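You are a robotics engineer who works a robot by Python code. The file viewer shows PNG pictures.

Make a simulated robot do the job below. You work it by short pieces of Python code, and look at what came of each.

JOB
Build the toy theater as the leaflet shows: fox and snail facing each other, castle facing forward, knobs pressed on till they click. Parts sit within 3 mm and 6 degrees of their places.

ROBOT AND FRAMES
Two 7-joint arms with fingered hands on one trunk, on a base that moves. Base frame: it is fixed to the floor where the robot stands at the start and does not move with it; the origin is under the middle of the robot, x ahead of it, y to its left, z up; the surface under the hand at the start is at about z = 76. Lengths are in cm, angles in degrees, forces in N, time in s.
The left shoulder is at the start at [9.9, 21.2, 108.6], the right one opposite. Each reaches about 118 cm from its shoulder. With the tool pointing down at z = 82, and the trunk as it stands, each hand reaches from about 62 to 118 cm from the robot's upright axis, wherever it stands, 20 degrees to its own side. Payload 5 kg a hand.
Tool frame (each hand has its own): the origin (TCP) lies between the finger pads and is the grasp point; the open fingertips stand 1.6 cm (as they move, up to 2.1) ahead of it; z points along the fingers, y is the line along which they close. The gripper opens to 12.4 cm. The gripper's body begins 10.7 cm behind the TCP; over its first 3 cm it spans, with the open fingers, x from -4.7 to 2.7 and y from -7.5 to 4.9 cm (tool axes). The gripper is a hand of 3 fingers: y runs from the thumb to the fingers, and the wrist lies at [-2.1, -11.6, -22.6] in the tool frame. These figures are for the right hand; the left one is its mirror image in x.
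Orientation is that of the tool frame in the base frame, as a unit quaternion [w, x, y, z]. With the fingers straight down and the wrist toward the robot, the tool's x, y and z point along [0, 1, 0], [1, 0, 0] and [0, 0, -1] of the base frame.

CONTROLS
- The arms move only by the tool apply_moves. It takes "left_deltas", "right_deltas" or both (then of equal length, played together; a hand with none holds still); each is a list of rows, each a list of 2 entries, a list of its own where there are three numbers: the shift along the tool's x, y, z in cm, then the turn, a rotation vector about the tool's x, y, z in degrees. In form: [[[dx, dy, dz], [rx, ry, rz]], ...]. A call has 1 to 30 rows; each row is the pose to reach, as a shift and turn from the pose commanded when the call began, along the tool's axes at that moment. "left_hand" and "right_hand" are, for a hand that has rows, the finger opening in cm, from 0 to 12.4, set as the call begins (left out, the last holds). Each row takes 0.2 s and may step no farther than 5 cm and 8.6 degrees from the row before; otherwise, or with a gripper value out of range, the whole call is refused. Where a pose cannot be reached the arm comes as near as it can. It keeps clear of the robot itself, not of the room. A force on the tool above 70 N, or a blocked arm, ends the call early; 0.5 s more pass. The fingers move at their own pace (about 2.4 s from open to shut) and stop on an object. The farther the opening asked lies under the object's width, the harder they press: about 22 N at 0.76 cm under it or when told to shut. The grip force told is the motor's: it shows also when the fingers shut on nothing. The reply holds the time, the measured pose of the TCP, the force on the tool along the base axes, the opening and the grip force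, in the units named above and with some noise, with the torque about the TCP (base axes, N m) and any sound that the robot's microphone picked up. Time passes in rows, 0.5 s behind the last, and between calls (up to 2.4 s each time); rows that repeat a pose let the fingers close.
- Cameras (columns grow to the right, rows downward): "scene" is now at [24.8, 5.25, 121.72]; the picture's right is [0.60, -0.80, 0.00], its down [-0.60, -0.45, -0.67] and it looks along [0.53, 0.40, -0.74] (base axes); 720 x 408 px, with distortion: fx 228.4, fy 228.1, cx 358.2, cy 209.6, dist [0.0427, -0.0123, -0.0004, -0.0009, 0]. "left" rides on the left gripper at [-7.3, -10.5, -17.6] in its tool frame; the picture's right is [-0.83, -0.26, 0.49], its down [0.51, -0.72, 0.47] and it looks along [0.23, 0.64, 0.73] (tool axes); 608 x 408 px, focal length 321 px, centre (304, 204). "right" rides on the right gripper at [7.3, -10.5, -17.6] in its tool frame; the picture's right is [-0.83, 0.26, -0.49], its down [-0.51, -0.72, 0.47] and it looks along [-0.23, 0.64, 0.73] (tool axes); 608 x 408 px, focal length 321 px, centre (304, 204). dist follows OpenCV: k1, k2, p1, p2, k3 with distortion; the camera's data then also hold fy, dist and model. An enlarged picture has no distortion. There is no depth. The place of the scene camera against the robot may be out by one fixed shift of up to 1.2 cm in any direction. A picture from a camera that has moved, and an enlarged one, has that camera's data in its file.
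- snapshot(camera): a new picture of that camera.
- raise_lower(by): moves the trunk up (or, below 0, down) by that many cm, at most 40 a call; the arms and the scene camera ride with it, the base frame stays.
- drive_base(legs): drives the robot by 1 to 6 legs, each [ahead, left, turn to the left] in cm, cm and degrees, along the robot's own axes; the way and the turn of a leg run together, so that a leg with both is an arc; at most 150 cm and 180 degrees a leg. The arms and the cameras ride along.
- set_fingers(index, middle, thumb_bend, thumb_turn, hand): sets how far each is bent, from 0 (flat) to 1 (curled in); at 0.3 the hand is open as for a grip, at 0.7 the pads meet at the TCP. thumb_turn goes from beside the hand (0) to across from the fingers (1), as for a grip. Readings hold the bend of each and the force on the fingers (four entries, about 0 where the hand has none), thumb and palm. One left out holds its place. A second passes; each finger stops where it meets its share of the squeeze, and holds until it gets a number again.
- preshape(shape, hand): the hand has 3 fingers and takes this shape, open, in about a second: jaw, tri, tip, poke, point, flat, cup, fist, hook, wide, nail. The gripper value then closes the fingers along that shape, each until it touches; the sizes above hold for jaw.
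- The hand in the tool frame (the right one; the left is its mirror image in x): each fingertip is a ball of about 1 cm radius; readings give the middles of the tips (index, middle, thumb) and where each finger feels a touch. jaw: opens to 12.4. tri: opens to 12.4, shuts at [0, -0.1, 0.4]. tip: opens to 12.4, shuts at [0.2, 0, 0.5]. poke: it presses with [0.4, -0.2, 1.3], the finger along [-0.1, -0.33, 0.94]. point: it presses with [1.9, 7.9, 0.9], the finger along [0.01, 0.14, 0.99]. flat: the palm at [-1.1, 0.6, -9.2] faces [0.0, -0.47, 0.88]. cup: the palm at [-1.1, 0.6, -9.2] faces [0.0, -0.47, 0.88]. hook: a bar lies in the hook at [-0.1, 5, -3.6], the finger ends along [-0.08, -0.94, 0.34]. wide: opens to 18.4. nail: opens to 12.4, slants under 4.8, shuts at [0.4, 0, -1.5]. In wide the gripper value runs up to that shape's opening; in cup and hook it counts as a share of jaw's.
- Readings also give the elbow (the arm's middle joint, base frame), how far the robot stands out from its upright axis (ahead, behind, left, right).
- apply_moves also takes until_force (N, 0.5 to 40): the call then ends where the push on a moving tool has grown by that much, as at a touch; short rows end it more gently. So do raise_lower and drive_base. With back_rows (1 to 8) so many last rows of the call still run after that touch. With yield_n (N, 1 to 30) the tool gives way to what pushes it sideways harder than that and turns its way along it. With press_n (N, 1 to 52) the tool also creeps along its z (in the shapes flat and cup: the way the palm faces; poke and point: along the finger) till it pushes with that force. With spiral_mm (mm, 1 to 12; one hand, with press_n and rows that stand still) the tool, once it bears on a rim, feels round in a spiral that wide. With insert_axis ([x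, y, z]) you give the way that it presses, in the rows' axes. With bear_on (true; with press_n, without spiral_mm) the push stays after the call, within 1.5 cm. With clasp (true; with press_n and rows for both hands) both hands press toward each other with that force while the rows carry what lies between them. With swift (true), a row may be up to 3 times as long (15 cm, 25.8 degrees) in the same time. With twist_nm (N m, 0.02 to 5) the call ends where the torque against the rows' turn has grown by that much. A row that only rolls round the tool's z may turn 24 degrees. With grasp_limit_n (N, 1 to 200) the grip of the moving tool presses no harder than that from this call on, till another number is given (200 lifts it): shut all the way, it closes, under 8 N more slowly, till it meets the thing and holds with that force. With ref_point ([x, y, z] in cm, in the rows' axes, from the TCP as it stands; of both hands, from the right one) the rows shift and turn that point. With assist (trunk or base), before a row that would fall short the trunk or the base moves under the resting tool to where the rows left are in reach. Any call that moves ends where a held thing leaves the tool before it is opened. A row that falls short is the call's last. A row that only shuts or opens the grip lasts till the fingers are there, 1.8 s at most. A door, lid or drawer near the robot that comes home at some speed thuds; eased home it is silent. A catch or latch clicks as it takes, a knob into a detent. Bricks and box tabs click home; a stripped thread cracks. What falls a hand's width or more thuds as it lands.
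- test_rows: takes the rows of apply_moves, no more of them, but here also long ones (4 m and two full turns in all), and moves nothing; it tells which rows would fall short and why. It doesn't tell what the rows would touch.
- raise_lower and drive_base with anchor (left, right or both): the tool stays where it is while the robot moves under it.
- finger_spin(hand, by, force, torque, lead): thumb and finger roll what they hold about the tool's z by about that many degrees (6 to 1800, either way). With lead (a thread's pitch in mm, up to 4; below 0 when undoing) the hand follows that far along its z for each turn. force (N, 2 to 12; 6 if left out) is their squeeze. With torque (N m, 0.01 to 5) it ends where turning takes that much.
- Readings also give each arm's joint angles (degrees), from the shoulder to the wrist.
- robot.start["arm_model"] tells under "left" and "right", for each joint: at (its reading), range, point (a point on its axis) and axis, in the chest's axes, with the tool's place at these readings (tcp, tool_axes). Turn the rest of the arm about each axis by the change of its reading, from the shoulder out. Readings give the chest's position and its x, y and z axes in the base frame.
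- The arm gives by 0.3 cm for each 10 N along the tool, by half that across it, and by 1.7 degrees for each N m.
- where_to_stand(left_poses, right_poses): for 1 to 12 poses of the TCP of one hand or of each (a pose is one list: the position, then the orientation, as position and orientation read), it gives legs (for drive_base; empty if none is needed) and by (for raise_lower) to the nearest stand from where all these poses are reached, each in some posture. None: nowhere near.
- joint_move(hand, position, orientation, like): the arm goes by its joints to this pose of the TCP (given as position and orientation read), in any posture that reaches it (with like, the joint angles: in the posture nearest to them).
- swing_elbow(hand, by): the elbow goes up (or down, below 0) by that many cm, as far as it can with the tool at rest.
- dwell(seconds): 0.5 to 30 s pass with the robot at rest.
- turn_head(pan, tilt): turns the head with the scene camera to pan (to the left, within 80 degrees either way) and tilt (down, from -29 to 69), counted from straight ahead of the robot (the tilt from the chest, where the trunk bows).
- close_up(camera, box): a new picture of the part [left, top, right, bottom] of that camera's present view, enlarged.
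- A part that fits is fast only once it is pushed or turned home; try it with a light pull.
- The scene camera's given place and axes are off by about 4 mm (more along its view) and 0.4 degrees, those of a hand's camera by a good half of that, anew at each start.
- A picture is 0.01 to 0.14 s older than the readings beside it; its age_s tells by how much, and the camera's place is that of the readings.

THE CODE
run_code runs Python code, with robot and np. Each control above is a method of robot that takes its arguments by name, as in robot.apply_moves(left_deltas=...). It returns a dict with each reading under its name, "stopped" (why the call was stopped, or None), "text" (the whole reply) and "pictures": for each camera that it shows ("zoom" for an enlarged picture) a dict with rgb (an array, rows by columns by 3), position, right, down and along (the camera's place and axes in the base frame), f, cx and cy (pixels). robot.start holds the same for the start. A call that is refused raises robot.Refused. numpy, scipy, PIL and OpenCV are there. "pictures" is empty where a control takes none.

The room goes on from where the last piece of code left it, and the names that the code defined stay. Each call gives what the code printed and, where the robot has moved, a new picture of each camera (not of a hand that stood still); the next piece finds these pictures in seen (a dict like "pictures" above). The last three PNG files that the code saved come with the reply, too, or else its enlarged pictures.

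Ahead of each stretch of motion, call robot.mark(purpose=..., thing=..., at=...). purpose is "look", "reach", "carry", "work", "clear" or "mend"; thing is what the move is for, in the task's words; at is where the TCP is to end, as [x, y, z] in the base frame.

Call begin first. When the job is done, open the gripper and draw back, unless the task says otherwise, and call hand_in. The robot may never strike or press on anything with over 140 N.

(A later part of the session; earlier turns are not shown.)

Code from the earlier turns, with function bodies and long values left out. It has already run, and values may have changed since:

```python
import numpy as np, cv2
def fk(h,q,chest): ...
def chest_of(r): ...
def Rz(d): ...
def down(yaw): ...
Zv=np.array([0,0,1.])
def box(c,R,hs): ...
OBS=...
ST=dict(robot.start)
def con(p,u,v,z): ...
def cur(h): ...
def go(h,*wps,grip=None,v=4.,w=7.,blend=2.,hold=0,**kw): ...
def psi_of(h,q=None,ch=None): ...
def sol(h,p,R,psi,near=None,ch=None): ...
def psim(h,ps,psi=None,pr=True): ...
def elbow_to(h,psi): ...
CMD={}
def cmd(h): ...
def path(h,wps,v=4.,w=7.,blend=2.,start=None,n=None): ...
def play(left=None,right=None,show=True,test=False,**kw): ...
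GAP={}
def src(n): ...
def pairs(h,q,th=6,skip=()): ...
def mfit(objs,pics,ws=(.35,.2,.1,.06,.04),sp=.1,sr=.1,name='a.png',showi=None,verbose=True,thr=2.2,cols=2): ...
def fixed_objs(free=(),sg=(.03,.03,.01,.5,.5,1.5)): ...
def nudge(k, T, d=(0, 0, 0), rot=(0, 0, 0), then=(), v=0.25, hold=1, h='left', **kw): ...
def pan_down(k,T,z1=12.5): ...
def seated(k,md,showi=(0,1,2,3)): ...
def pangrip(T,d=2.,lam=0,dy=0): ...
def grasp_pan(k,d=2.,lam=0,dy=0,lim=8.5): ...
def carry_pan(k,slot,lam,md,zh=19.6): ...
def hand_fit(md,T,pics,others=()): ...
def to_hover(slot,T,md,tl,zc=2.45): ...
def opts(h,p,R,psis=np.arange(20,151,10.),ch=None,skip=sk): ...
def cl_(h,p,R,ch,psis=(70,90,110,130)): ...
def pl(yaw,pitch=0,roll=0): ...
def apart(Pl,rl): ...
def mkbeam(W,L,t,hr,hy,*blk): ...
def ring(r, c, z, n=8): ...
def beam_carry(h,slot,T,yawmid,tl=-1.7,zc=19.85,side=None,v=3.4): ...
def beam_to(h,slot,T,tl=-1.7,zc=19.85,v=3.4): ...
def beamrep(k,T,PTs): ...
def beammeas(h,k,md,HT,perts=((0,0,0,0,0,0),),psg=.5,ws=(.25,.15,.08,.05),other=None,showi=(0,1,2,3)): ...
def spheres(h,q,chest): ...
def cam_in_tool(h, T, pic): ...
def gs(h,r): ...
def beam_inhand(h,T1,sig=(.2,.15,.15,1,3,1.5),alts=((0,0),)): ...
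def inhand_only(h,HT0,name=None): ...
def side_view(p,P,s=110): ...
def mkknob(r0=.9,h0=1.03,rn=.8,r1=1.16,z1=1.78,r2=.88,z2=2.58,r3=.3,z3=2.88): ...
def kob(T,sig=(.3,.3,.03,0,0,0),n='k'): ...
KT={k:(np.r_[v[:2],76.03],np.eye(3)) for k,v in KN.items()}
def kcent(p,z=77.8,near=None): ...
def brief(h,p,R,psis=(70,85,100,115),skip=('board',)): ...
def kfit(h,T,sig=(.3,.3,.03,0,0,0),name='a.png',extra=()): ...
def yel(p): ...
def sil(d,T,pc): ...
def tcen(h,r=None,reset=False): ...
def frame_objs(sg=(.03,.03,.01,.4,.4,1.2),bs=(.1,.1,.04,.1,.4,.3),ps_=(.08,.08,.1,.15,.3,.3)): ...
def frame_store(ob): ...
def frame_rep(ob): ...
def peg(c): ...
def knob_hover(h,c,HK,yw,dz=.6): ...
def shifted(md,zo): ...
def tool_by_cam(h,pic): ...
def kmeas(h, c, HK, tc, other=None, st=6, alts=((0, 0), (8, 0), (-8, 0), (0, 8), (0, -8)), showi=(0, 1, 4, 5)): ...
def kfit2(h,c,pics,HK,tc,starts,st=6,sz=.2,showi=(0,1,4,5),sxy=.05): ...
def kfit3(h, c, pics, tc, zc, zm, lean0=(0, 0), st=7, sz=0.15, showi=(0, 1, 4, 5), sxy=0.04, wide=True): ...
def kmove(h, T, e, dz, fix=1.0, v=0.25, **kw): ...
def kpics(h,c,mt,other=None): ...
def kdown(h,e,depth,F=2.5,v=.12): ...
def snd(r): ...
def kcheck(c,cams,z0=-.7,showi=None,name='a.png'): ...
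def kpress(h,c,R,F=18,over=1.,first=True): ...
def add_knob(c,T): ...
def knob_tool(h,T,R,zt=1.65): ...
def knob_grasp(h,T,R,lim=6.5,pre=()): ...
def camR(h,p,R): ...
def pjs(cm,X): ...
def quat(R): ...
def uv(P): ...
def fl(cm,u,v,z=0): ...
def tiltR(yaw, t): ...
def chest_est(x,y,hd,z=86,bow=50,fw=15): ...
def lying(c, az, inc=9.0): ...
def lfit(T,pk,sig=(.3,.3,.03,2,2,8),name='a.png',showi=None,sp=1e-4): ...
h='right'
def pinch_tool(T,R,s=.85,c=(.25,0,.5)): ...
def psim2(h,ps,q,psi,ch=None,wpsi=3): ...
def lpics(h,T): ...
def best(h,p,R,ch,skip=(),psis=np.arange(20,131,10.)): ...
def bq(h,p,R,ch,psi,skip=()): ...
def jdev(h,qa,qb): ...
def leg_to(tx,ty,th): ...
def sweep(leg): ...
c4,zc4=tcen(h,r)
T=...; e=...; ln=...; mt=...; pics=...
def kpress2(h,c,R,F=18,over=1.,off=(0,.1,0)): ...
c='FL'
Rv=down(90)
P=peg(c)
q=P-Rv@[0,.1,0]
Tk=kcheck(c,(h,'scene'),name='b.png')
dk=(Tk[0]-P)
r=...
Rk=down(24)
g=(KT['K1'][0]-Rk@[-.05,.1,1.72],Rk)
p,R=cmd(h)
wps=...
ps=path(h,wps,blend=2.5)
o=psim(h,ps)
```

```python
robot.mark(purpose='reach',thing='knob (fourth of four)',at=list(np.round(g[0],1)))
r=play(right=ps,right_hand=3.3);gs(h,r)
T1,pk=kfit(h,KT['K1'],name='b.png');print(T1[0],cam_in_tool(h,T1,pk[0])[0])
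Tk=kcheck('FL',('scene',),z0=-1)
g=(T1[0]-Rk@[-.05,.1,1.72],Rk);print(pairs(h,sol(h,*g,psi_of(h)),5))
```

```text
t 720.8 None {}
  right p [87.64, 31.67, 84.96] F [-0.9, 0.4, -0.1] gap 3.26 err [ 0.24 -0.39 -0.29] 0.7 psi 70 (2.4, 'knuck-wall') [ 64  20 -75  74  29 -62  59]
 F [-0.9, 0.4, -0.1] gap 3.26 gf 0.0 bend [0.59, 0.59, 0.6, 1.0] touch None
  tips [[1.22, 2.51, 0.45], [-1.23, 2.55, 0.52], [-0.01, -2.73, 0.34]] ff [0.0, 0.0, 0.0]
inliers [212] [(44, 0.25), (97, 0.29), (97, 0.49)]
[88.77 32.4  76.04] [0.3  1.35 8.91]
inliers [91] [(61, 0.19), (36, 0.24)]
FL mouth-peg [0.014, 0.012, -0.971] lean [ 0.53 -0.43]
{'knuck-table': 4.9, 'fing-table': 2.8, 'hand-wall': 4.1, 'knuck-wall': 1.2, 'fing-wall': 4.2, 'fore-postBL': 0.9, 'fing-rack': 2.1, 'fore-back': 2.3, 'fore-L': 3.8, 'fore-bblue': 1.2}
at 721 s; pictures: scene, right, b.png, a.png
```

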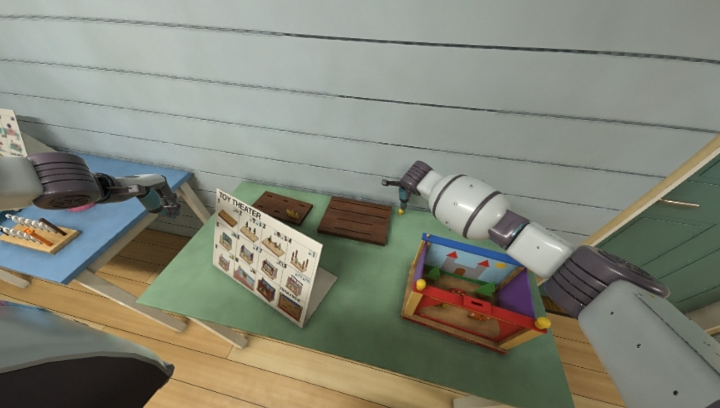

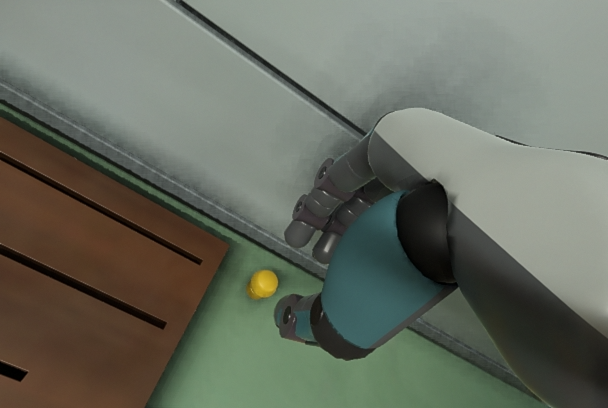

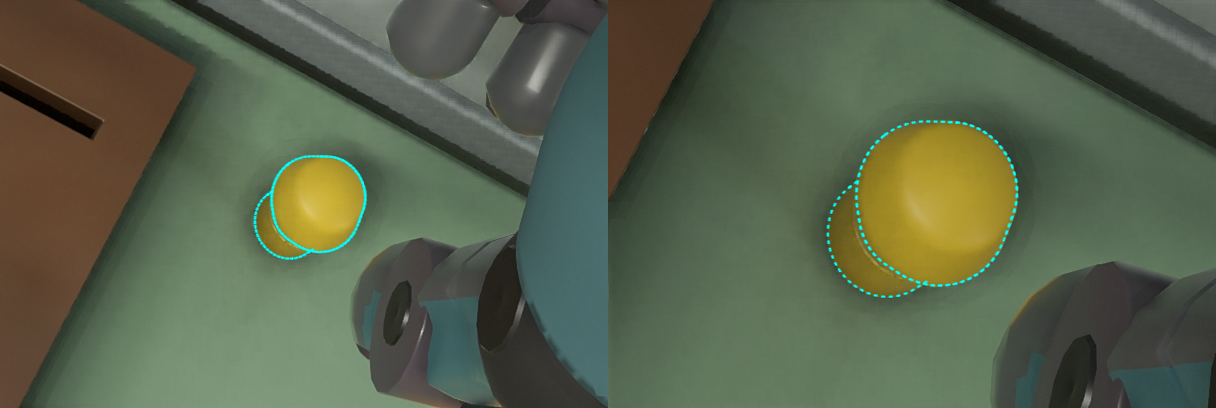

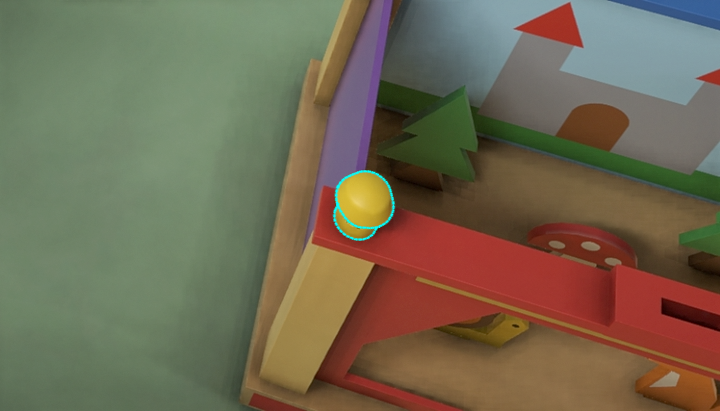

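```python
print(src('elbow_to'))
p,R=cur(h);qe=sol(h,p,R,105);ez=lambda q:fk(h,q,chest_of(ST));print([np.shape(v) for v in ez(qe)])
r=elbow_to(h,105);print(psi_of(h),cur(h)[0]-p);print(pairs(h,sol(h,*g,psi_of(h)),6))
```

```text
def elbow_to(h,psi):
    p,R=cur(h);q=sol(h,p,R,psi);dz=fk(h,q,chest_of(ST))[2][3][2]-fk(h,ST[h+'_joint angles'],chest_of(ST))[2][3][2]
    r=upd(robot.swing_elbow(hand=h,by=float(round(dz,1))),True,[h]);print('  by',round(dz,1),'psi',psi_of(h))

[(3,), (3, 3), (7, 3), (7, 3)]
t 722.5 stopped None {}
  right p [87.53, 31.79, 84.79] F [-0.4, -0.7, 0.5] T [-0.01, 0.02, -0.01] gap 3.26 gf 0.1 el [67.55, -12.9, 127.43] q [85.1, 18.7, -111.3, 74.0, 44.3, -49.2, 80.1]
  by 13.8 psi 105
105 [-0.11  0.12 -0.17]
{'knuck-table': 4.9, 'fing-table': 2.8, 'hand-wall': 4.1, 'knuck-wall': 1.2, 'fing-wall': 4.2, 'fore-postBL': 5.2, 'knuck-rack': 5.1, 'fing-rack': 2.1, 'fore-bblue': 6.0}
at 723 s; pictures: scene
```

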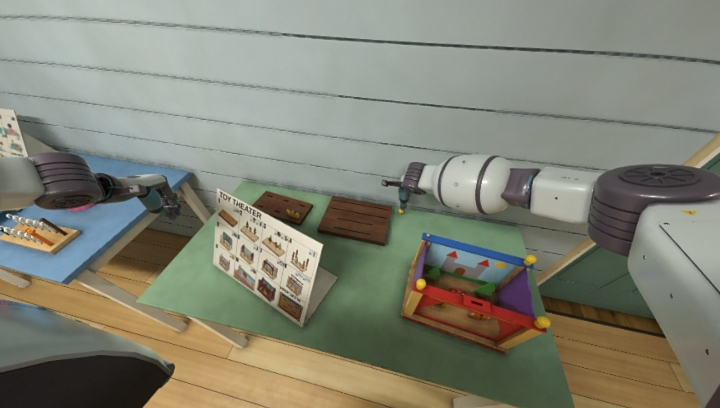

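```python
CMD.pop(h,None);T1,pk=kfit(h,T1,name=None);g=(T1[0]-Rk@[-.05,.1,1.72],Rk);print(g[0])
r=go(h,(g[0]+3.6*Zv,Rk,.9),(g[0]+.6*Zv,Rk,.5),g+(.3,),blend=1.,until_force=3);gs(h,r);print(pairs(h,np.array(ST['right_joint angles']),5))
T1b,pk=kfit(h,T1,sig=(.2,.2,.05,0,0,0));a=cam_in_tool(h,T1b,pk[0])[0];print(T1b[0],a)
```

```text
inliers [211] [(45, 0.29), (97, 0.37), (95, 0.51)]
[88.7  32.52 77.76]
t 724.2 stopped in row 4 (right hand): the force on the tool changed by as much as was asked; the commanded pose now lies on the row's line, as far along as the tool got {}
  right p [88.14, 32.11, 83.35] F [-3.1, -0.9, -1.8] gap 3.35 err [-0.56 -0.41  5.59] 0.5 psi 104 (1.8, 'knuck-wall') [  83   18 -111   71   44  -48   79]
 F [-3.1, -0.9, -1.8] gap 3.35 gf 0.1 bend [0.59, 0.6, 0.59, 1.0] touch [None, [-1.22, 7.05, -3.88], None]
  tips [[1.22, 2.51, 0.45], [-1.24, 2.5, 0.41], [-0.01, -2.73, 0.34]] ff [0.0, 2.9, 0.0]
{'hand-wall': 4.8, 'knuck-wall': 1.8, 'fing-wall': 4.8}
inliers [206] [(49, 0.36), (98, 0.33), (97, 0.56)]
[88.83 32.48 76.1 ] [0.12 0.78 7.25]
at 724 s; pictures: scene, right, a.png
```

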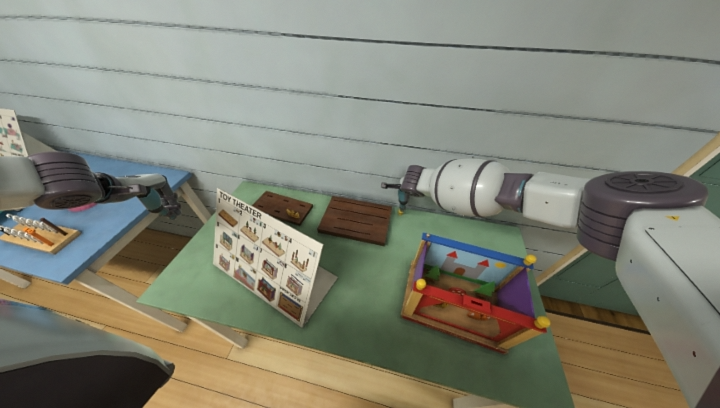

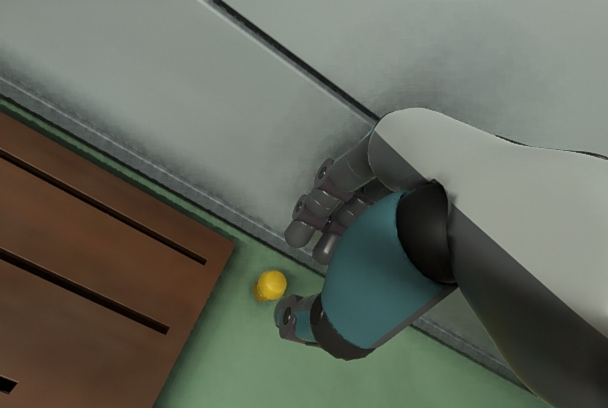

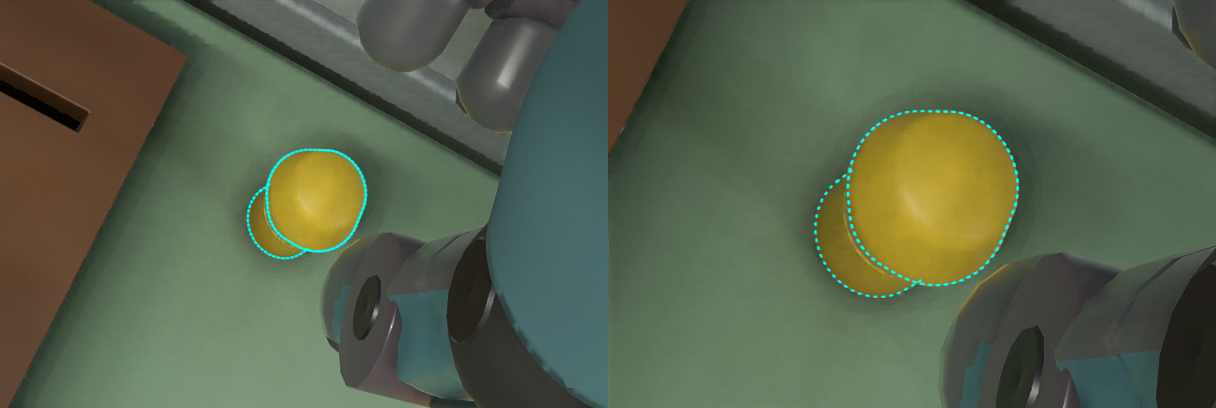

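```python
p,R=cur(h);tw=p+R@[-1.22,7.05,-3.88];eu=Rz(21.7)[:,0];ev=Rz(21.7)[:,1];uw=tw@eu;print('wall u',uw,'knob u',T1b[0]@eu,'model',OBS['wall'][0]@eu-10)
OBS['wall']=box(OBS['wall'][0]+eu*(uw-(OBS['wall'][0]@eu-10)),OBS['wall'][1],OBS['wall'][2])
z=pk[1]
for nm,(a_,b_,zz) in dict(corner=(187,58,78.62),e1=(100,228,78.62),e2=(8,405,78.62)).items(): P=con(z,a_,b_,zz);print(nm,np.round([(P-T1b[0])@eu,(P-T1b[0])@ev],2))
print('rack model',(OBS['rack'][0]-T1b[0])@ev-14.2,(OBS['rack'][0]-T1b[0])@eu+9.9)
Rk=down(-40);g=(T1b[0]-Rk@[-.05,.05,1.72],Rk);p,R=cmd(h)
wps=[(p-1.3*eu+.2*Zv,down(16),1.),(p-1.2*eu,down(-8)),(g[0]+4.2*Zv-.3*eu,Rk,1.)];ps=path(h,wps,blend=1.5,w=7);print(len(ps))
def kn(p,R,g_=3.1):
    o=[]
    for x_ in (1.25,-1.25):
        c=p+R@[x_,4.66+.36*g_,-3.9];d=R.T@eu;o.append(uw-(c@eu+1.2*np.hypot(d[1],d[2])+1.0*abs(d[0])))
    return round(min(o),2)
print([kn(*x_) for x_ in ps],kn(*g));o=psim(h,ps+[g]);print(play(right=ps+[g],test=True))
```

```text
wall u 100.8556193723073 knob u 94.54631156223219 model 101.99846473171182
corner [1.02 4.17]
e1 [-3.18  4.05]
e2 [-6.7   3.97]
rack model 3.8858496937713127 0.1455467836610822
11
[np.float64(0.45), np.float64(0.97), np.float64(1.07), np.float64(1.01), np.float64(1.04), np.float64(1.03), np.float64(0.96), np.float64(0.96), np.float64(1.06), np.float64(1.22), np.float64(1.3)] 1.0
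unreach 0 min (0.8, 'tip-rack') psi [104, 104, 104, 104] end q [  77.   -3. -112.   39.   58.  -77.  120.] marg 20
every row is in reach
right fingertips at the last pose, as now bent (base frame): [[91.4, 31.7, 77.3], [89.7, 29.8, 77.4], [86.6, 34.2, 77.5]]
at 724 s; pictures: scene
```

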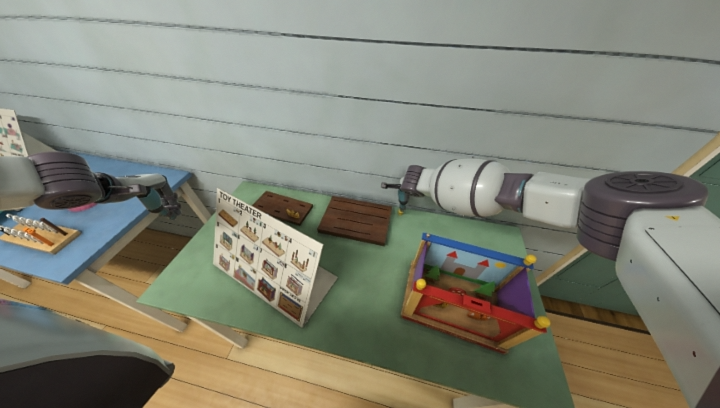

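```python
Rk=down(-36);g=(T1b[0]-Rk@[-.05,.0,1.72],Rk)
wps=[(p-1.3*eu+.2*Zv,down(16),1.),(p-1.2*eu,down(-8)),(g[0]+4.0*Zv-.15*eu,Rk,1.)];ps=path(h,wps,blend=1.5,w=7);print([kn(*x_) for x_ in ps],kn(*g))
robot.mark(purpose='reach',thing='knob (fourth of four)',at=list(np.round(g[0],1)))
r=play(right=ps+[ps[-1]],right_hand=3.0);gs(h,r)
T1c,pk=kfit(h,T1b,sig=(.2,.2,.05,0,0,0),name='b.png');a=cam_in_tool(h,T1c,pk[0])[0];print(T1c[0],a)
p,R=cmd(h);g=(T1c[0]-Rk@[-.05,.0,1.72],Rk)
r=go(h,(g[0]+2.6*Zv,Rk,.5),(g[0]+.6*Zv,Rk,.45),g+(.3,),blend=.5,until_force=2.);gs(h,r);print(pairs(h,np.array(ST['right_joint angles']),5))
T1d,pk=kfit(h,T1c,sig=(.2,.2,.05,0,0,0));a=cam_in_tool(h,T1d,pk[0])[0];print(T1d[0],a)
```

```text
[np.float64(0.4), np.float64(0.93), np.float64(1.09), np.float64(1.01), np.float64(1.02), np.float64(1.02), np.float64(0.88), np.float64(0.76), np.float64(0.72), np.float64(0.76), np.float64(0.79)] 0.64
t 727.8 None {}
  right p [88.77, 32.45, 81.76] F [0.0, 0.3, -1.1] gap 3.0 err [ 0.05 -0.02 -0.06] 0.3 psi 94 (1.8, 'knuck-wall') [  77    2 -102   49   48  -83  118]
 F [0.0, 0.3, -1.1] gap 3.0 gf 0.0 bend [0.6, 0.61, 0.6, 1.0] touch None
  tips [[1.24, 2.42, 0.51], [-1.29, 2.39, 0.56], [0.08, -2.61, 0.4]] ff [0.0, 0.1, 0.1]
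inliers [171] [(42, 0.35), (74, 0.46), (76, 0.51)]
[88.71 32.47 76.  ] [-0.05 -0.06  5.76]
t 730.1 None {}
  right p [88.48, 32.39, 77.69] F [0.6, 1.0, 0.4] gap 3.0 err [-0.26 -0.12 -0.03] 0.2 psi 93 (1.0, 'tip-rack') [  74    0 -102   43   46  -79  117]
 F [0.6, 1.0, 0.4] gap 3.0 gf 0.1 bend [0.6, 0.61, 0.6, 1.0] touch None
  tips [[1.24, 2.42, 0.51], [-1.29, 2.39, 0.56], [0.08, -2.61, 0.4]] ff [0.0, 0.0, 0.0]
{'knuck-table': 4.9, 'fing-table': 2.8, 'hand-wall': 3.9, 'cam-wall': 3.5, 'knuck-wall': 1.9, 'fing-wall': 3.0, 'knuck-rack': 4.0, 'fing-rack': 2.1}
inliers [169] [(49, 0.53), (89, 0.29), (93, 0.67)]
[88.56 32.45 76.12] [0.09 0.03 1.57]
at 730 s; pictures: scene, right, b.png, a.png
```

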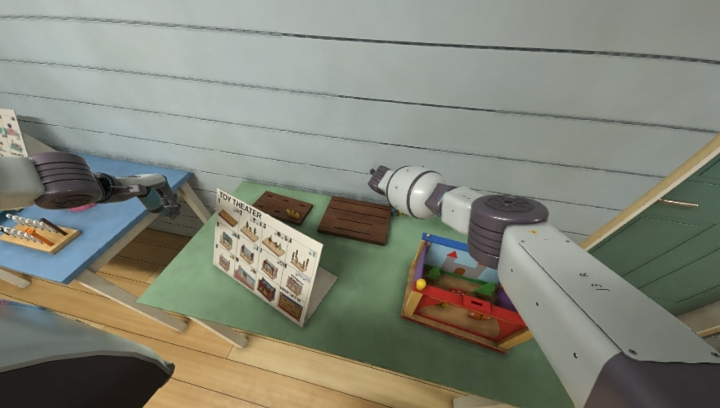

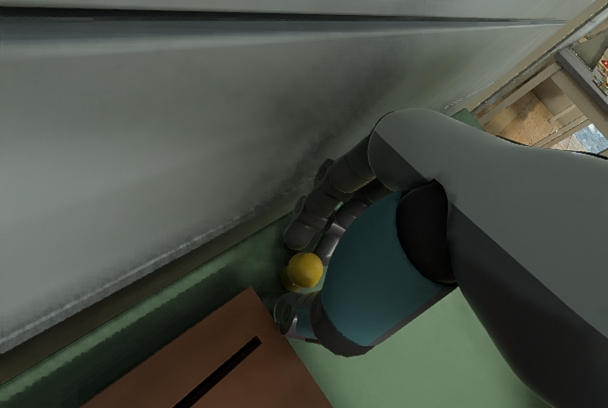

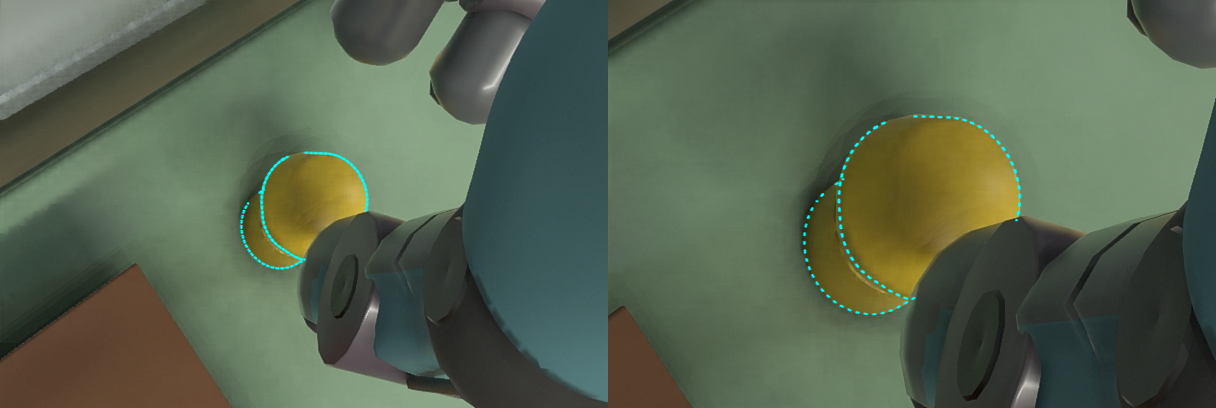

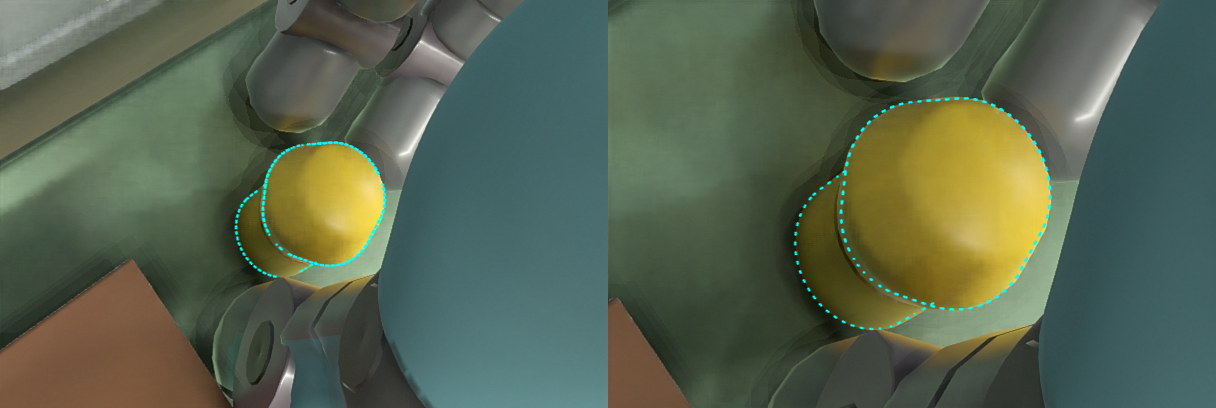

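```python
p,R=cmd(h)
r=play(right=[(p,R)]*10,right_hand=0,grasp_limit_n=6.2,show=False);gs(h,r)
if ST['right_grasp_force']<4.3: r=play(right=[cmd(h)]*3,show=False);gs(h,r)
if r.get('right_touch') and all(x is not None for x in r['right_touch']):
    c1,zc1=tcen(h,r,True);hv=knob_hover(h,'BL',(np.r_[c1,1.2],Rk),18,.6)
    robot.mark(purpose='carry',thing='knob (fourth of four) to the back left peg',at=list(np.round(hv[0],1)))
    p,R=cmd(h);r=go(h,(p+1.2*Zv,R,.6),(p+3.5*Zv-.6*eu,R,1.),blend=1.);gs(h,r);c1,zc1=tcen(h,r,True)
    p,R=cmd(h);wps=[(p-4*eu+9*Zv,down(-30),3.),(np.array([78,24,99.5]),down(-8),3.5),(hv[0]+[1.5,1.5,3.],down(14),3.),(hv[0]+1.5*Zv,hv[1],1.5),hv+(.8,)]
    ps=path(h,wps,blend=2.5);print(len(ps));o=psim(h,ps)
    for x_,q_ in list(zip(ps,o))[::2]: print(np.round(x_[0],1),q_ and (int(q_[0]),q_[2]),kn(*x_,1.))
    print(play(right=ps,test=True))
```

```text
F [-0.3, 0.5, 0.4] gap 0.83 gf 6.2 bend [0.67, 0.68, 0.67, 1.0] touch [[0.72, 0.79, 0.38], [-0.69, 0.74, 0.36], [0.06, -0.81, 0.31]]
  tips [[1.19, 1.29, 0.5], [-1.18, 1.15, 0.54], [0.0, -1.56, 0.47]] ff [3.2, 3.4, 5.2]
touch centre [0.04 0.14] r 0.95 z [0.38 0.36 0.31] 1
t 735.0 None {}
  right p [87.98, 32.27, 81.19] F [0.2, 0.4, 0.9] gap 0.83 err [-0.06  0.05 -0.02] 0.1 psi 93 (2.7, 'tip-rack') [  76    3 -102   50   47  -83  119]
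 F [0.2, 0.4, 0.9] gap 0.83 gf 6.2 bend [0.67, 0.68, 0.67, 1.0] touch [[0.64, 0.86, 0.38], [-0.73, 0.7, 0.42], [0.06, -0.66, 0.29]]
  tips [[1.19, 1.29, 0.5], [-1.18, 1.15, 0.54], [0.0, -1.56, 0.47]] ff [3.3, 3.4, 5.2]
touch centre [0.02 0.23] r 0.89 z [0.38 0.42 0.29] 1
18
unreach 0 min (0.2, 'tip-postBL') psi [93, 93, 93, 93, 93, 93] end q [  86.   44. -101.  126.   36.  -80.   94.] marg 18
[87.8 32.1 81.8] (93, (3.1, 'tip-rack')) 2.18
[86.2 31.5 85.6] (93, (4.7, 'knuck-wall')) 3.69
[83.8 30.  90.7] (93, (7.2, 'knuck-wall')) 6.14
[80.7 26.9 95.5] (93, (10.8, 'knuck-wall')) 9.65
[77.3 23.4 99.3] (93, (9.2, 'fing-postBL')) 13.82
[ 73.4  19.7 101.1] (93, (4.5, 'tip-postBL')) 18.78
[ 69.9  16.3 101.9] (93, (2.8, 'tip-postBL')) 23.41
[ 68.3  14.8 100.8] (93, (1.5, 'tip-postBL')) 25.57
[68.1 14.6 99.6] (93, (0.4, 'tip-postBL')) 25.84
every row is in reach
right fingertips at the last pose, as now bent (base frame): [[69.1, 16.1, 99.2], [69.7, 13.8, 99.2], [66.7, 14.1, 99.3]]
at 735 s; pictures: scene, right
```

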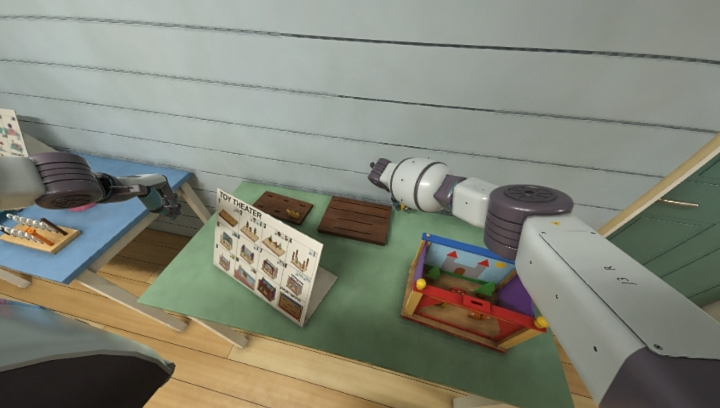

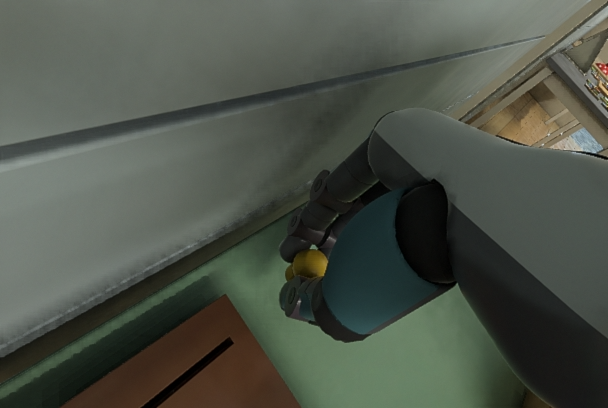

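```python
r=play(right=ps+[ps[-1]]);gs(h,r);c1,zc1=tcen(h,r,True)
pics=kpics(h,'BL',np.r_[c1,1.25]);T,mt,ln,e=kfit3(h,'BL',pics,c1,zc1,1.25,wide=True)
```

```text
t 739.5 None {}
  right p [68.16, 14.53, 99.84] F [-0.2, -0.3, -0.1] gap 0.82 err [ 0.06 -0.04  0.38] 0.2 psi 99 (0.5, 'tip-postBL') [  93   43 -109  126   38  -77   99]
 F [-0.2, -0.3, -0.1] gap 0.82 gf 6.3 bend [0.67, 0.68, 0.67, 1.0] touch [[0.7, 0.81, 0.39], [-0.72, 0.72, 0.43], [0.07, -0.66, 0.28]]
  tips [[1.19, 1.29, 0.5], [-1.18, 1.15, 0.54], [0.0, -1.56, 0.47]] ff [3.3, 3.4, 5.1]
touch centre [0.02 0.23] r 0.89 z [0.39 0.43 0.28] 1
   142 mouth [-0.03  0.11  1.17] lean [0.79 2.24] ref [-0.02  0.14  0.49]
   137 mouth [-0.04  0.12  1.2 ] lean [0.86 2.45] ref [-0.02  0.16  0.32]
   135 mouth [-0.04  0.12  1.21] lean [0.89 2.44] ref [-0.02  0.15  0.52]
   135 mouth [-0.03  0.12  1.2 ] lean [0.83 2.53] ref [-0.02  0.16  0.32]
lean u,v [2.38 0.96] | mouth-peg u,v,z [-0.089, 0.153, 0.975] | tool cam-reading [-0.19  0.23 -0.04]
at 740 s; pictures: scene, right, a.png
```

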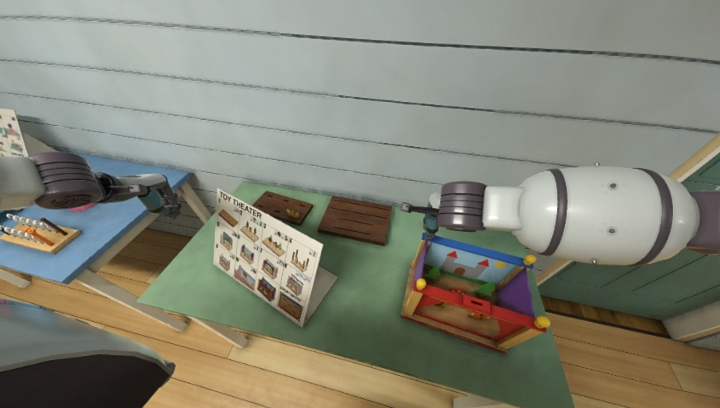

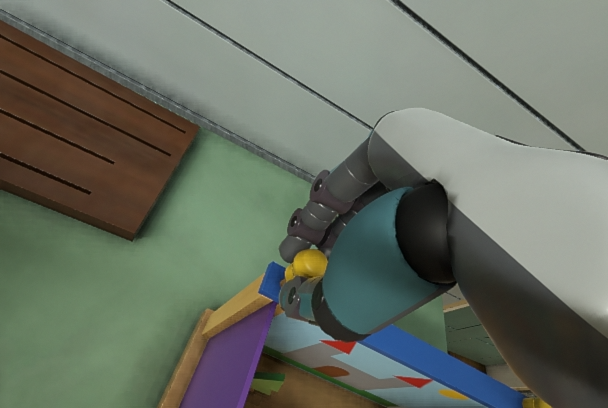

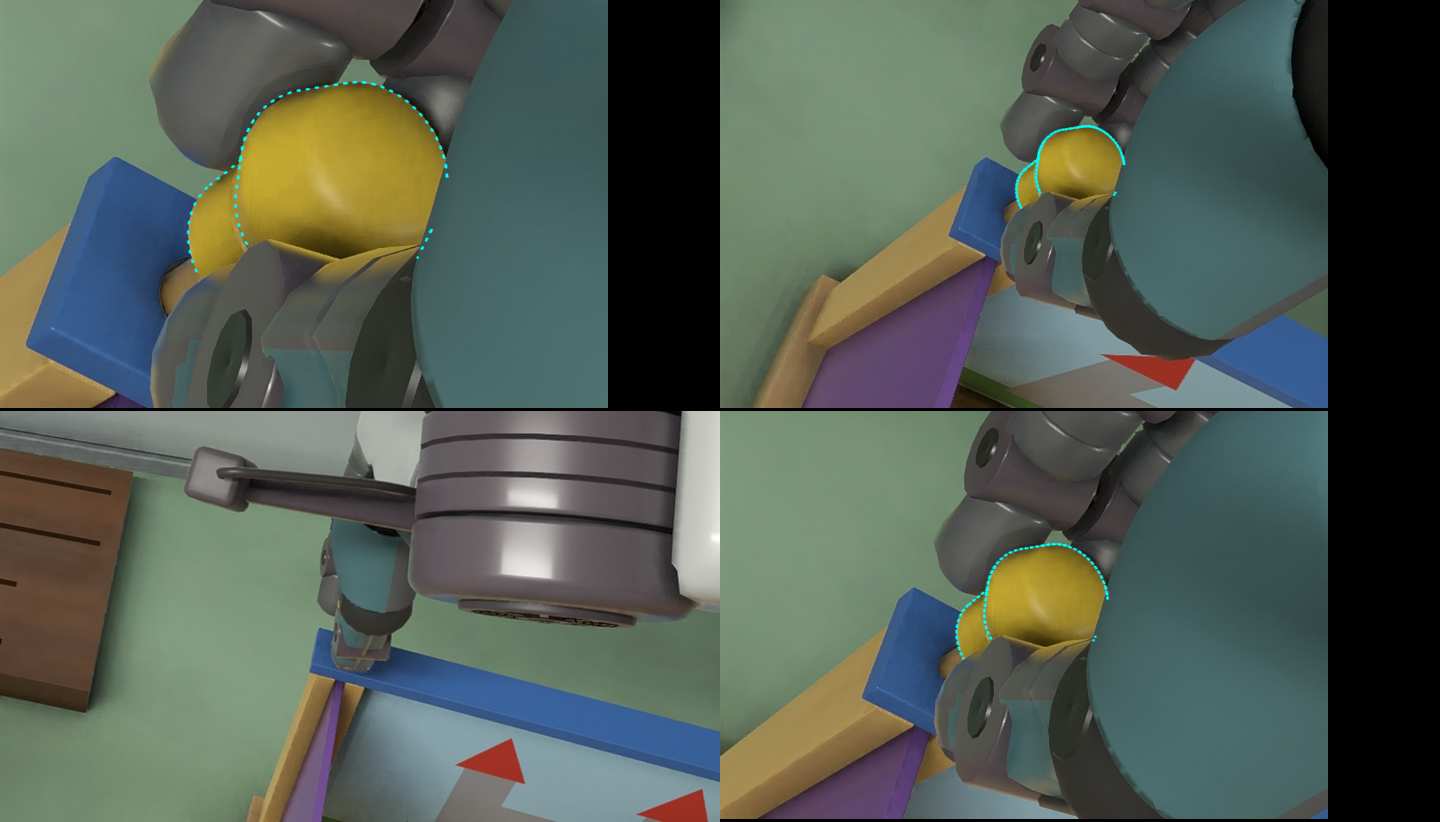

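```python
r=kmove(h,T,e,.25,fix=.8);gs(h,r);c1,zc1=tcen(h,r)
pics=kpics(h,'BL',mt);T,mt,ln,e=kfit3(h,'BL',pics,c1,zc1,mt[2],lean0=ln,wide=False)
pics=kpics(h,'BL',mt);T_,mt_,ln_,e_=kfit3(h,'BL',pics,c1,zc1,mt[2],lean0=ln,wide=False)
mfit(fixed_objs(),pics[:3],ws=(.05,),sp=.02,sr=.02,name='b.png',showi=(0,1))
```

```text
t 740.9 None {}
  right p [68.38, 14.44, 99.04] F [0.3, 0.5, 1.0] gap 0.82 err [0.15 0.02 0.18] 0.3 psi 99 (-0.2, 'tip-postBL') [  92   43 -109  126   34  -77  100]
 F [0.3, 0.5, 1.0] gap 0.82 gf 6.1 bend [0.68, 0.68, 0.67, 1.0] touch [[0.69, 0.79, 0.38], [-0.67, 0.67, 0.41], [-0.04, -0.73, 0.4]]
  tips [[1.19, 1.29, 0.5], [-1.18, 1.15, 0.54], [0.0, -1.56, 0.47]] ff [3.3, 3.3, 5.2]
touch centre [0.04 0.19] r 0.89 z [0.39 0.42 0.34] 2
   134 mouth [-0.01  0.1   1.17] lean [0.58 2.37] ref [-0.    0.13  0.48]
   134 mouth [-0.01  0.11  1.17] lean [0.59 2.4 ] ref [-0.01  0.14  0.39]
   133 mouth [-0.02  0.11  1.19] lean [0.57 2.51] ref [-0.01  0.15  0.4 ]
   133 mouth [-0.01  0.11  1.18] lean [0.6  2.41] ref [-0.01  0.14  0.39]
lean u,v [0.57 0.1 ] | mouth-peg u,v,z [0.069, -0.026, 0.13] | tool cam-reading [-0.22  0.17 -0.09]
   134 mouth [-0.01  0.1   1.17] lean [0.62 2.33] ref [-0.    0.13  0.48]
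   134 mouth [-0.02  0.11  1.19] lean [0.6  2.47] ref [-0.01  0.15  0.4 ]
   134 mouth [-0.01  0.1   1.17] lean [0.63 2.32] ref [-0.    0.14  0.38]
   133 mouth [-0.01  0.11  1.17] lean [0.61 2.34] ref [-0.    0.14  0.39]
lean u,v [0.52 0.15] | mouth-peg u,v,z [0.07, -0.026, 0.127] | tool cam-reading [-0.22  0.17 -0.09]
inliers [70  0  0  0  3  0 65 18  0  0  0  6  1  0  0] [(47, 7.58), (96, 0.5), (140, 0.5)]
at 741 s; pictures: scene, right, a.png, b.png
```

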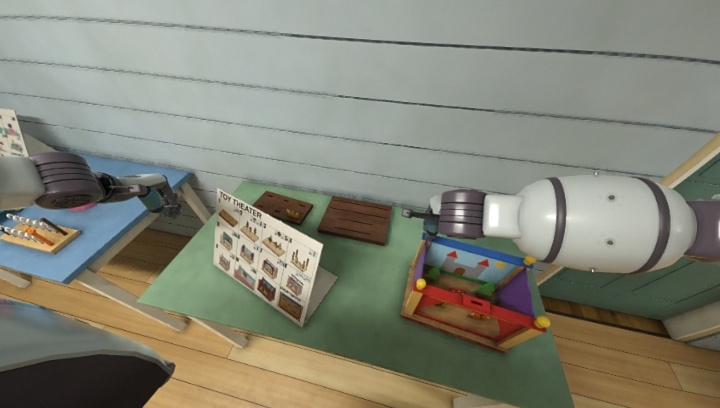

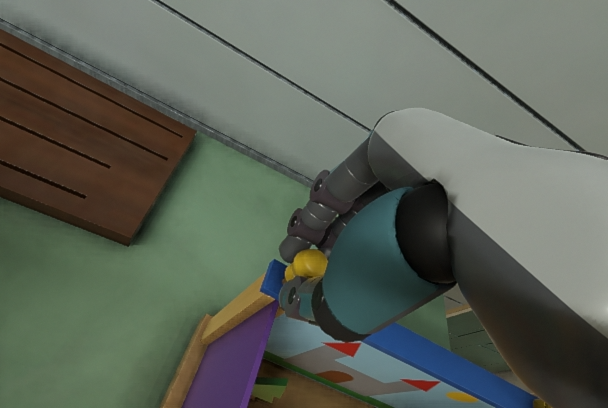

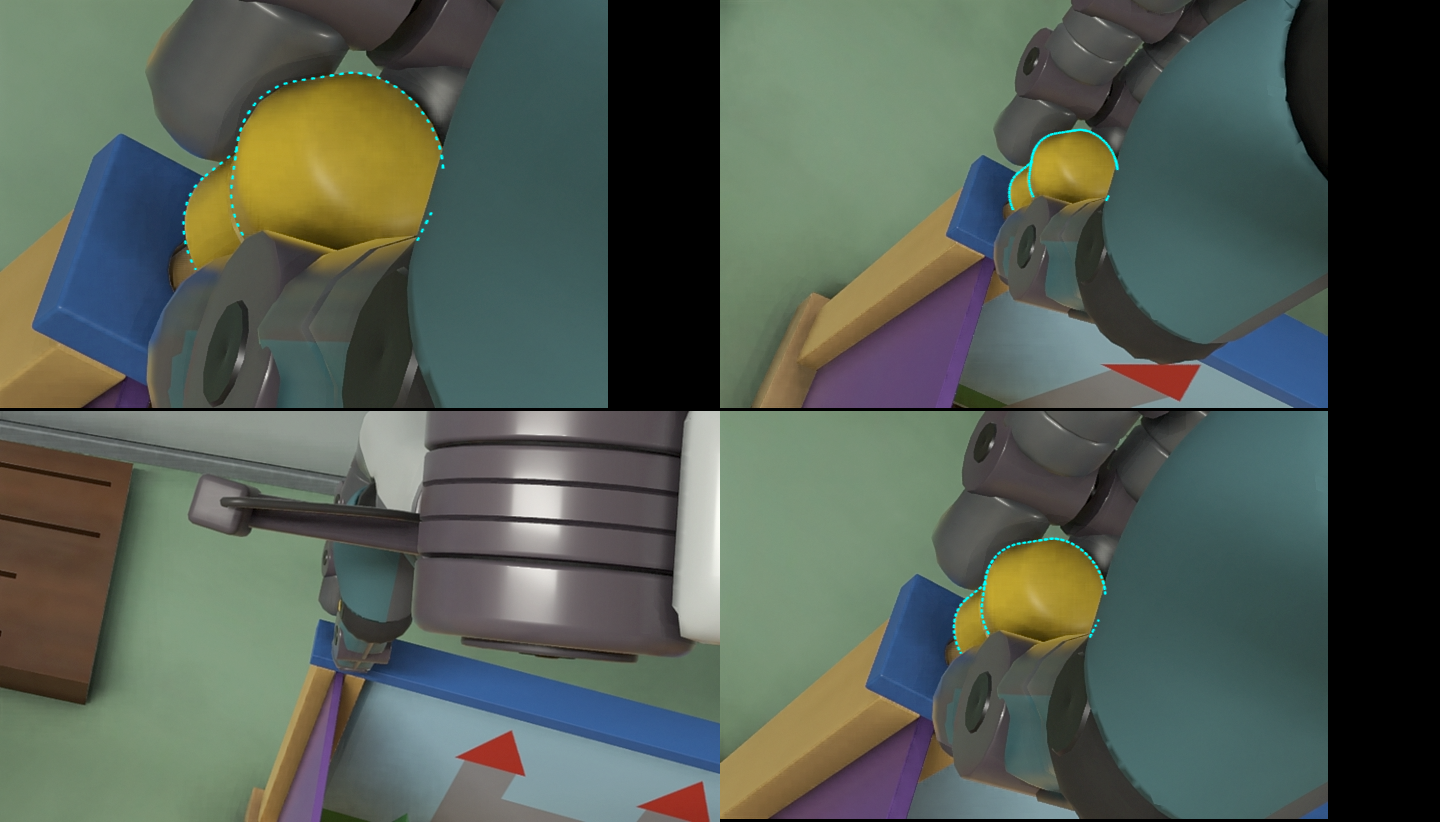

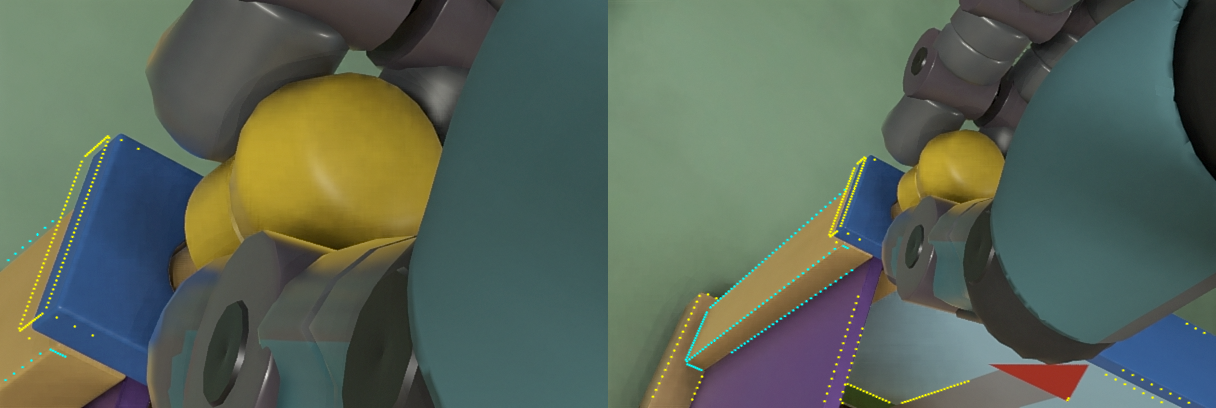

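```python
pics=kpics(h,'BL',mt);mfit(fixed_objs(),pics,ws=(.05,),sp=.15,sr=.15,name='b.png',showi=(0,1));print(pics[0]['dc'])
T,mt,ln,e=kfit3(h,'BL',pics,c1,zc1,mt[2],lean0=ln,wide=False)
```

```text
inliers [178  30  26  32  12   0 227  54  31 109  90 160  17  24  36] [(47, 1.7), (96, 0.49), (139, 0.48), (699, 0.29), (189, 0.26), (60, 0.82)]
[-0.37  0.07 -0.09  0.05  0.21 -0.07]
   135 mouth [-0.01  0.11  1.17] lean [0.61 2.34] ref [-0.01  0.14  0.39]
   135 mouth [-0.02  0.11  1.19] lean [0.58 2.5 ] ref [-0.01  0.15  0.4 ]
   135 mouth [-0.01  0.11  1.17] lean [0.63 2.33] ref [-0.01  0.14  0.39]
   133 mouth [-0.01  0.1   1.16] lean [0.6  2.26] ref [-0.    0.13  0.48]
lean u,v [0.55 0.15] | mouth-peg u,v,z [0.075, -0.024, 0.114] | tool cam-reading [-0.22  0.17 -0.1 ]
at 741 s; pictures: b.png, a.png
```

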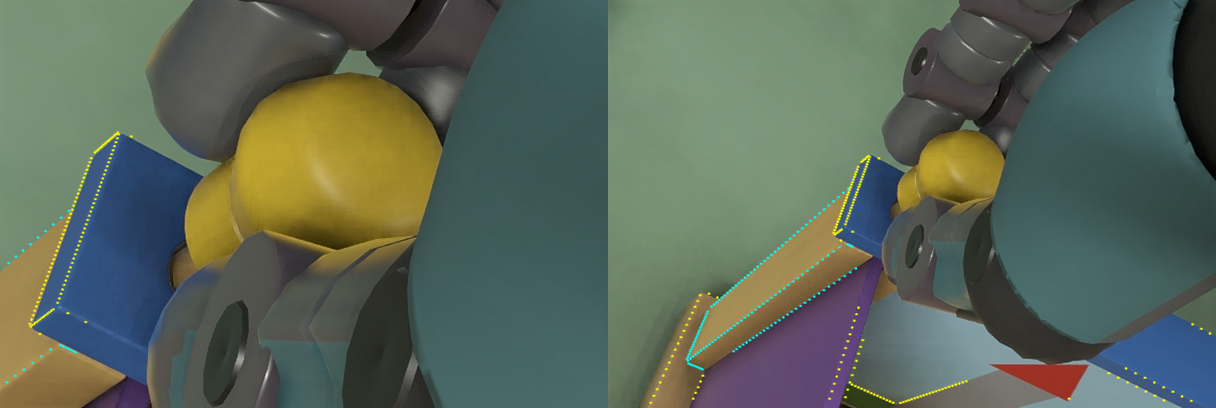

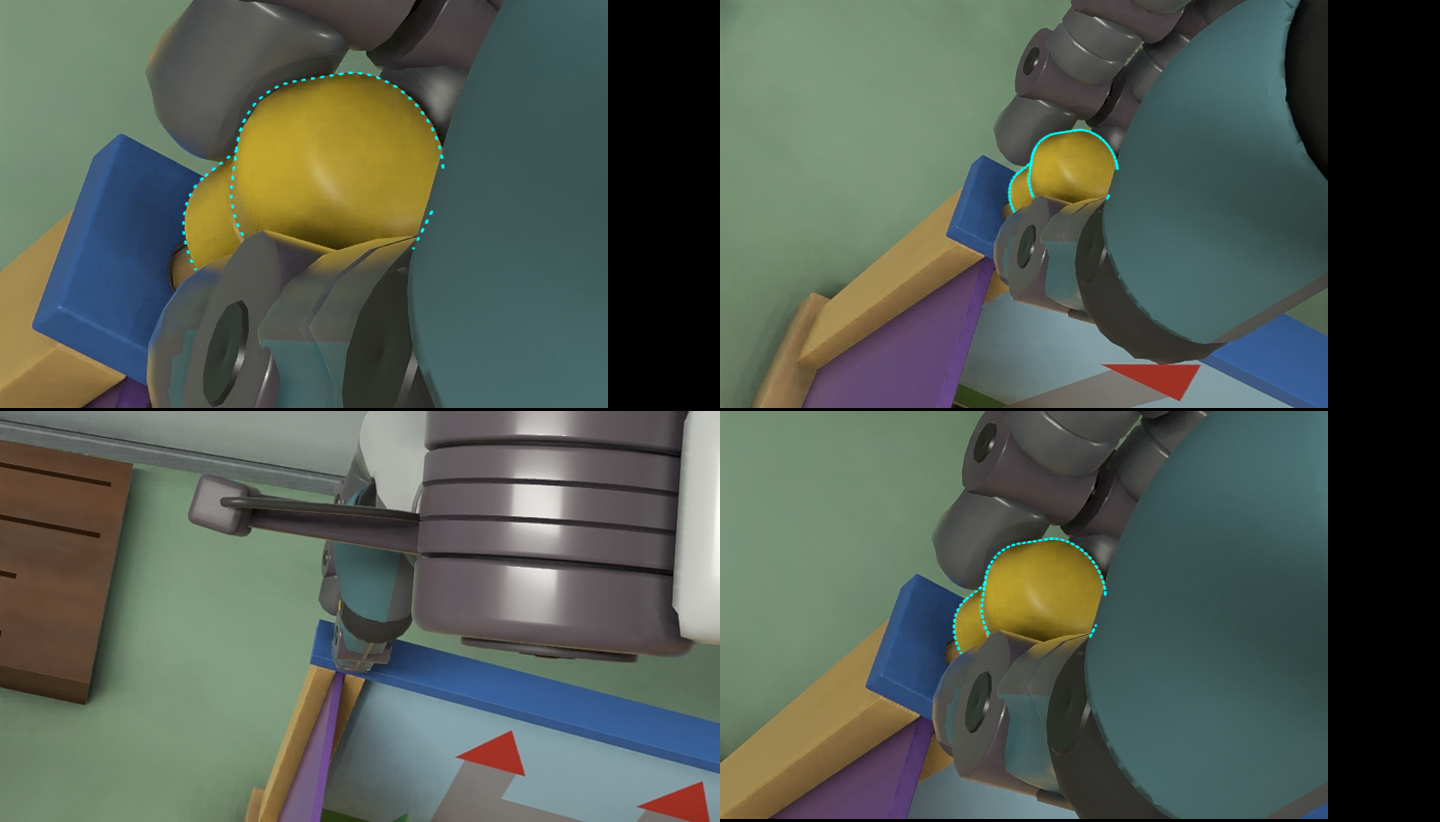

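```python
z0=cur(h)[0][2];r=kdown(h,e,.9);print('went down',z0-cur(h)[0][2])
pics=kpics(h,'BL',mt);T,mt,ln,e=kfit3(h,'BL',pics,c1,zc1,mt[2],lean0=ln,wide=False)
```

```text
t 743.4 stopped in row 10 (right hand): the force on the tool changed by as much as was asked; the commanded pose now lies on the row's line, as far along as the tool got {}
  right p [68.34, 14.41, 98.54] F [-0.5, -0.6, -0.8] gap 0.82 err [ 0.14 -0.01  0.63] 0.2 psi 99 (-0.5, 'tip-postBL') [  91   43 -109  126   34  -77  100]
 F [-0.5, -0.6, -0.8] gap 0.82 gf 6.1 bend [0.68, 0.69, 0.67, 1.0] touch [[0.71, 0.73, 0.45], [-0.81, 0.71, 0.32], [0.06, -0.76, 0.24]]
  tips [[1.19, 1.29, 0.5], [-1.18, 1.15, 0.54], [0.0, -1.56, 0.47]] ff [3.3, 3.4, 5.3]
went down 0.5
   139 mouth [-0.03  0.12  1.21] lean [0.88 2.  ] ref [-0.02  0.15  0.32]
   139 mouth [-0.02  0.1   1.16] lean [0.75 1.78] ref [-0.01  0.12  0.38]
   137 mouth [-0.02  0.1   1.18] lean [0.86 1.87] ref [-0.01  0.13  0.39]
   137 mouth [-0.01  0.09  1.15] lean [0.74 1.71] ref [-0.    0.11  0.46]
lean u,v [0.16 0.38] | mouth-peg u,v,z [0.058, -0.032, -0.34] | tool cam-reading [-0.21  0.2  -0.02]
at 743 s; pictures: scene, right, a.png
```

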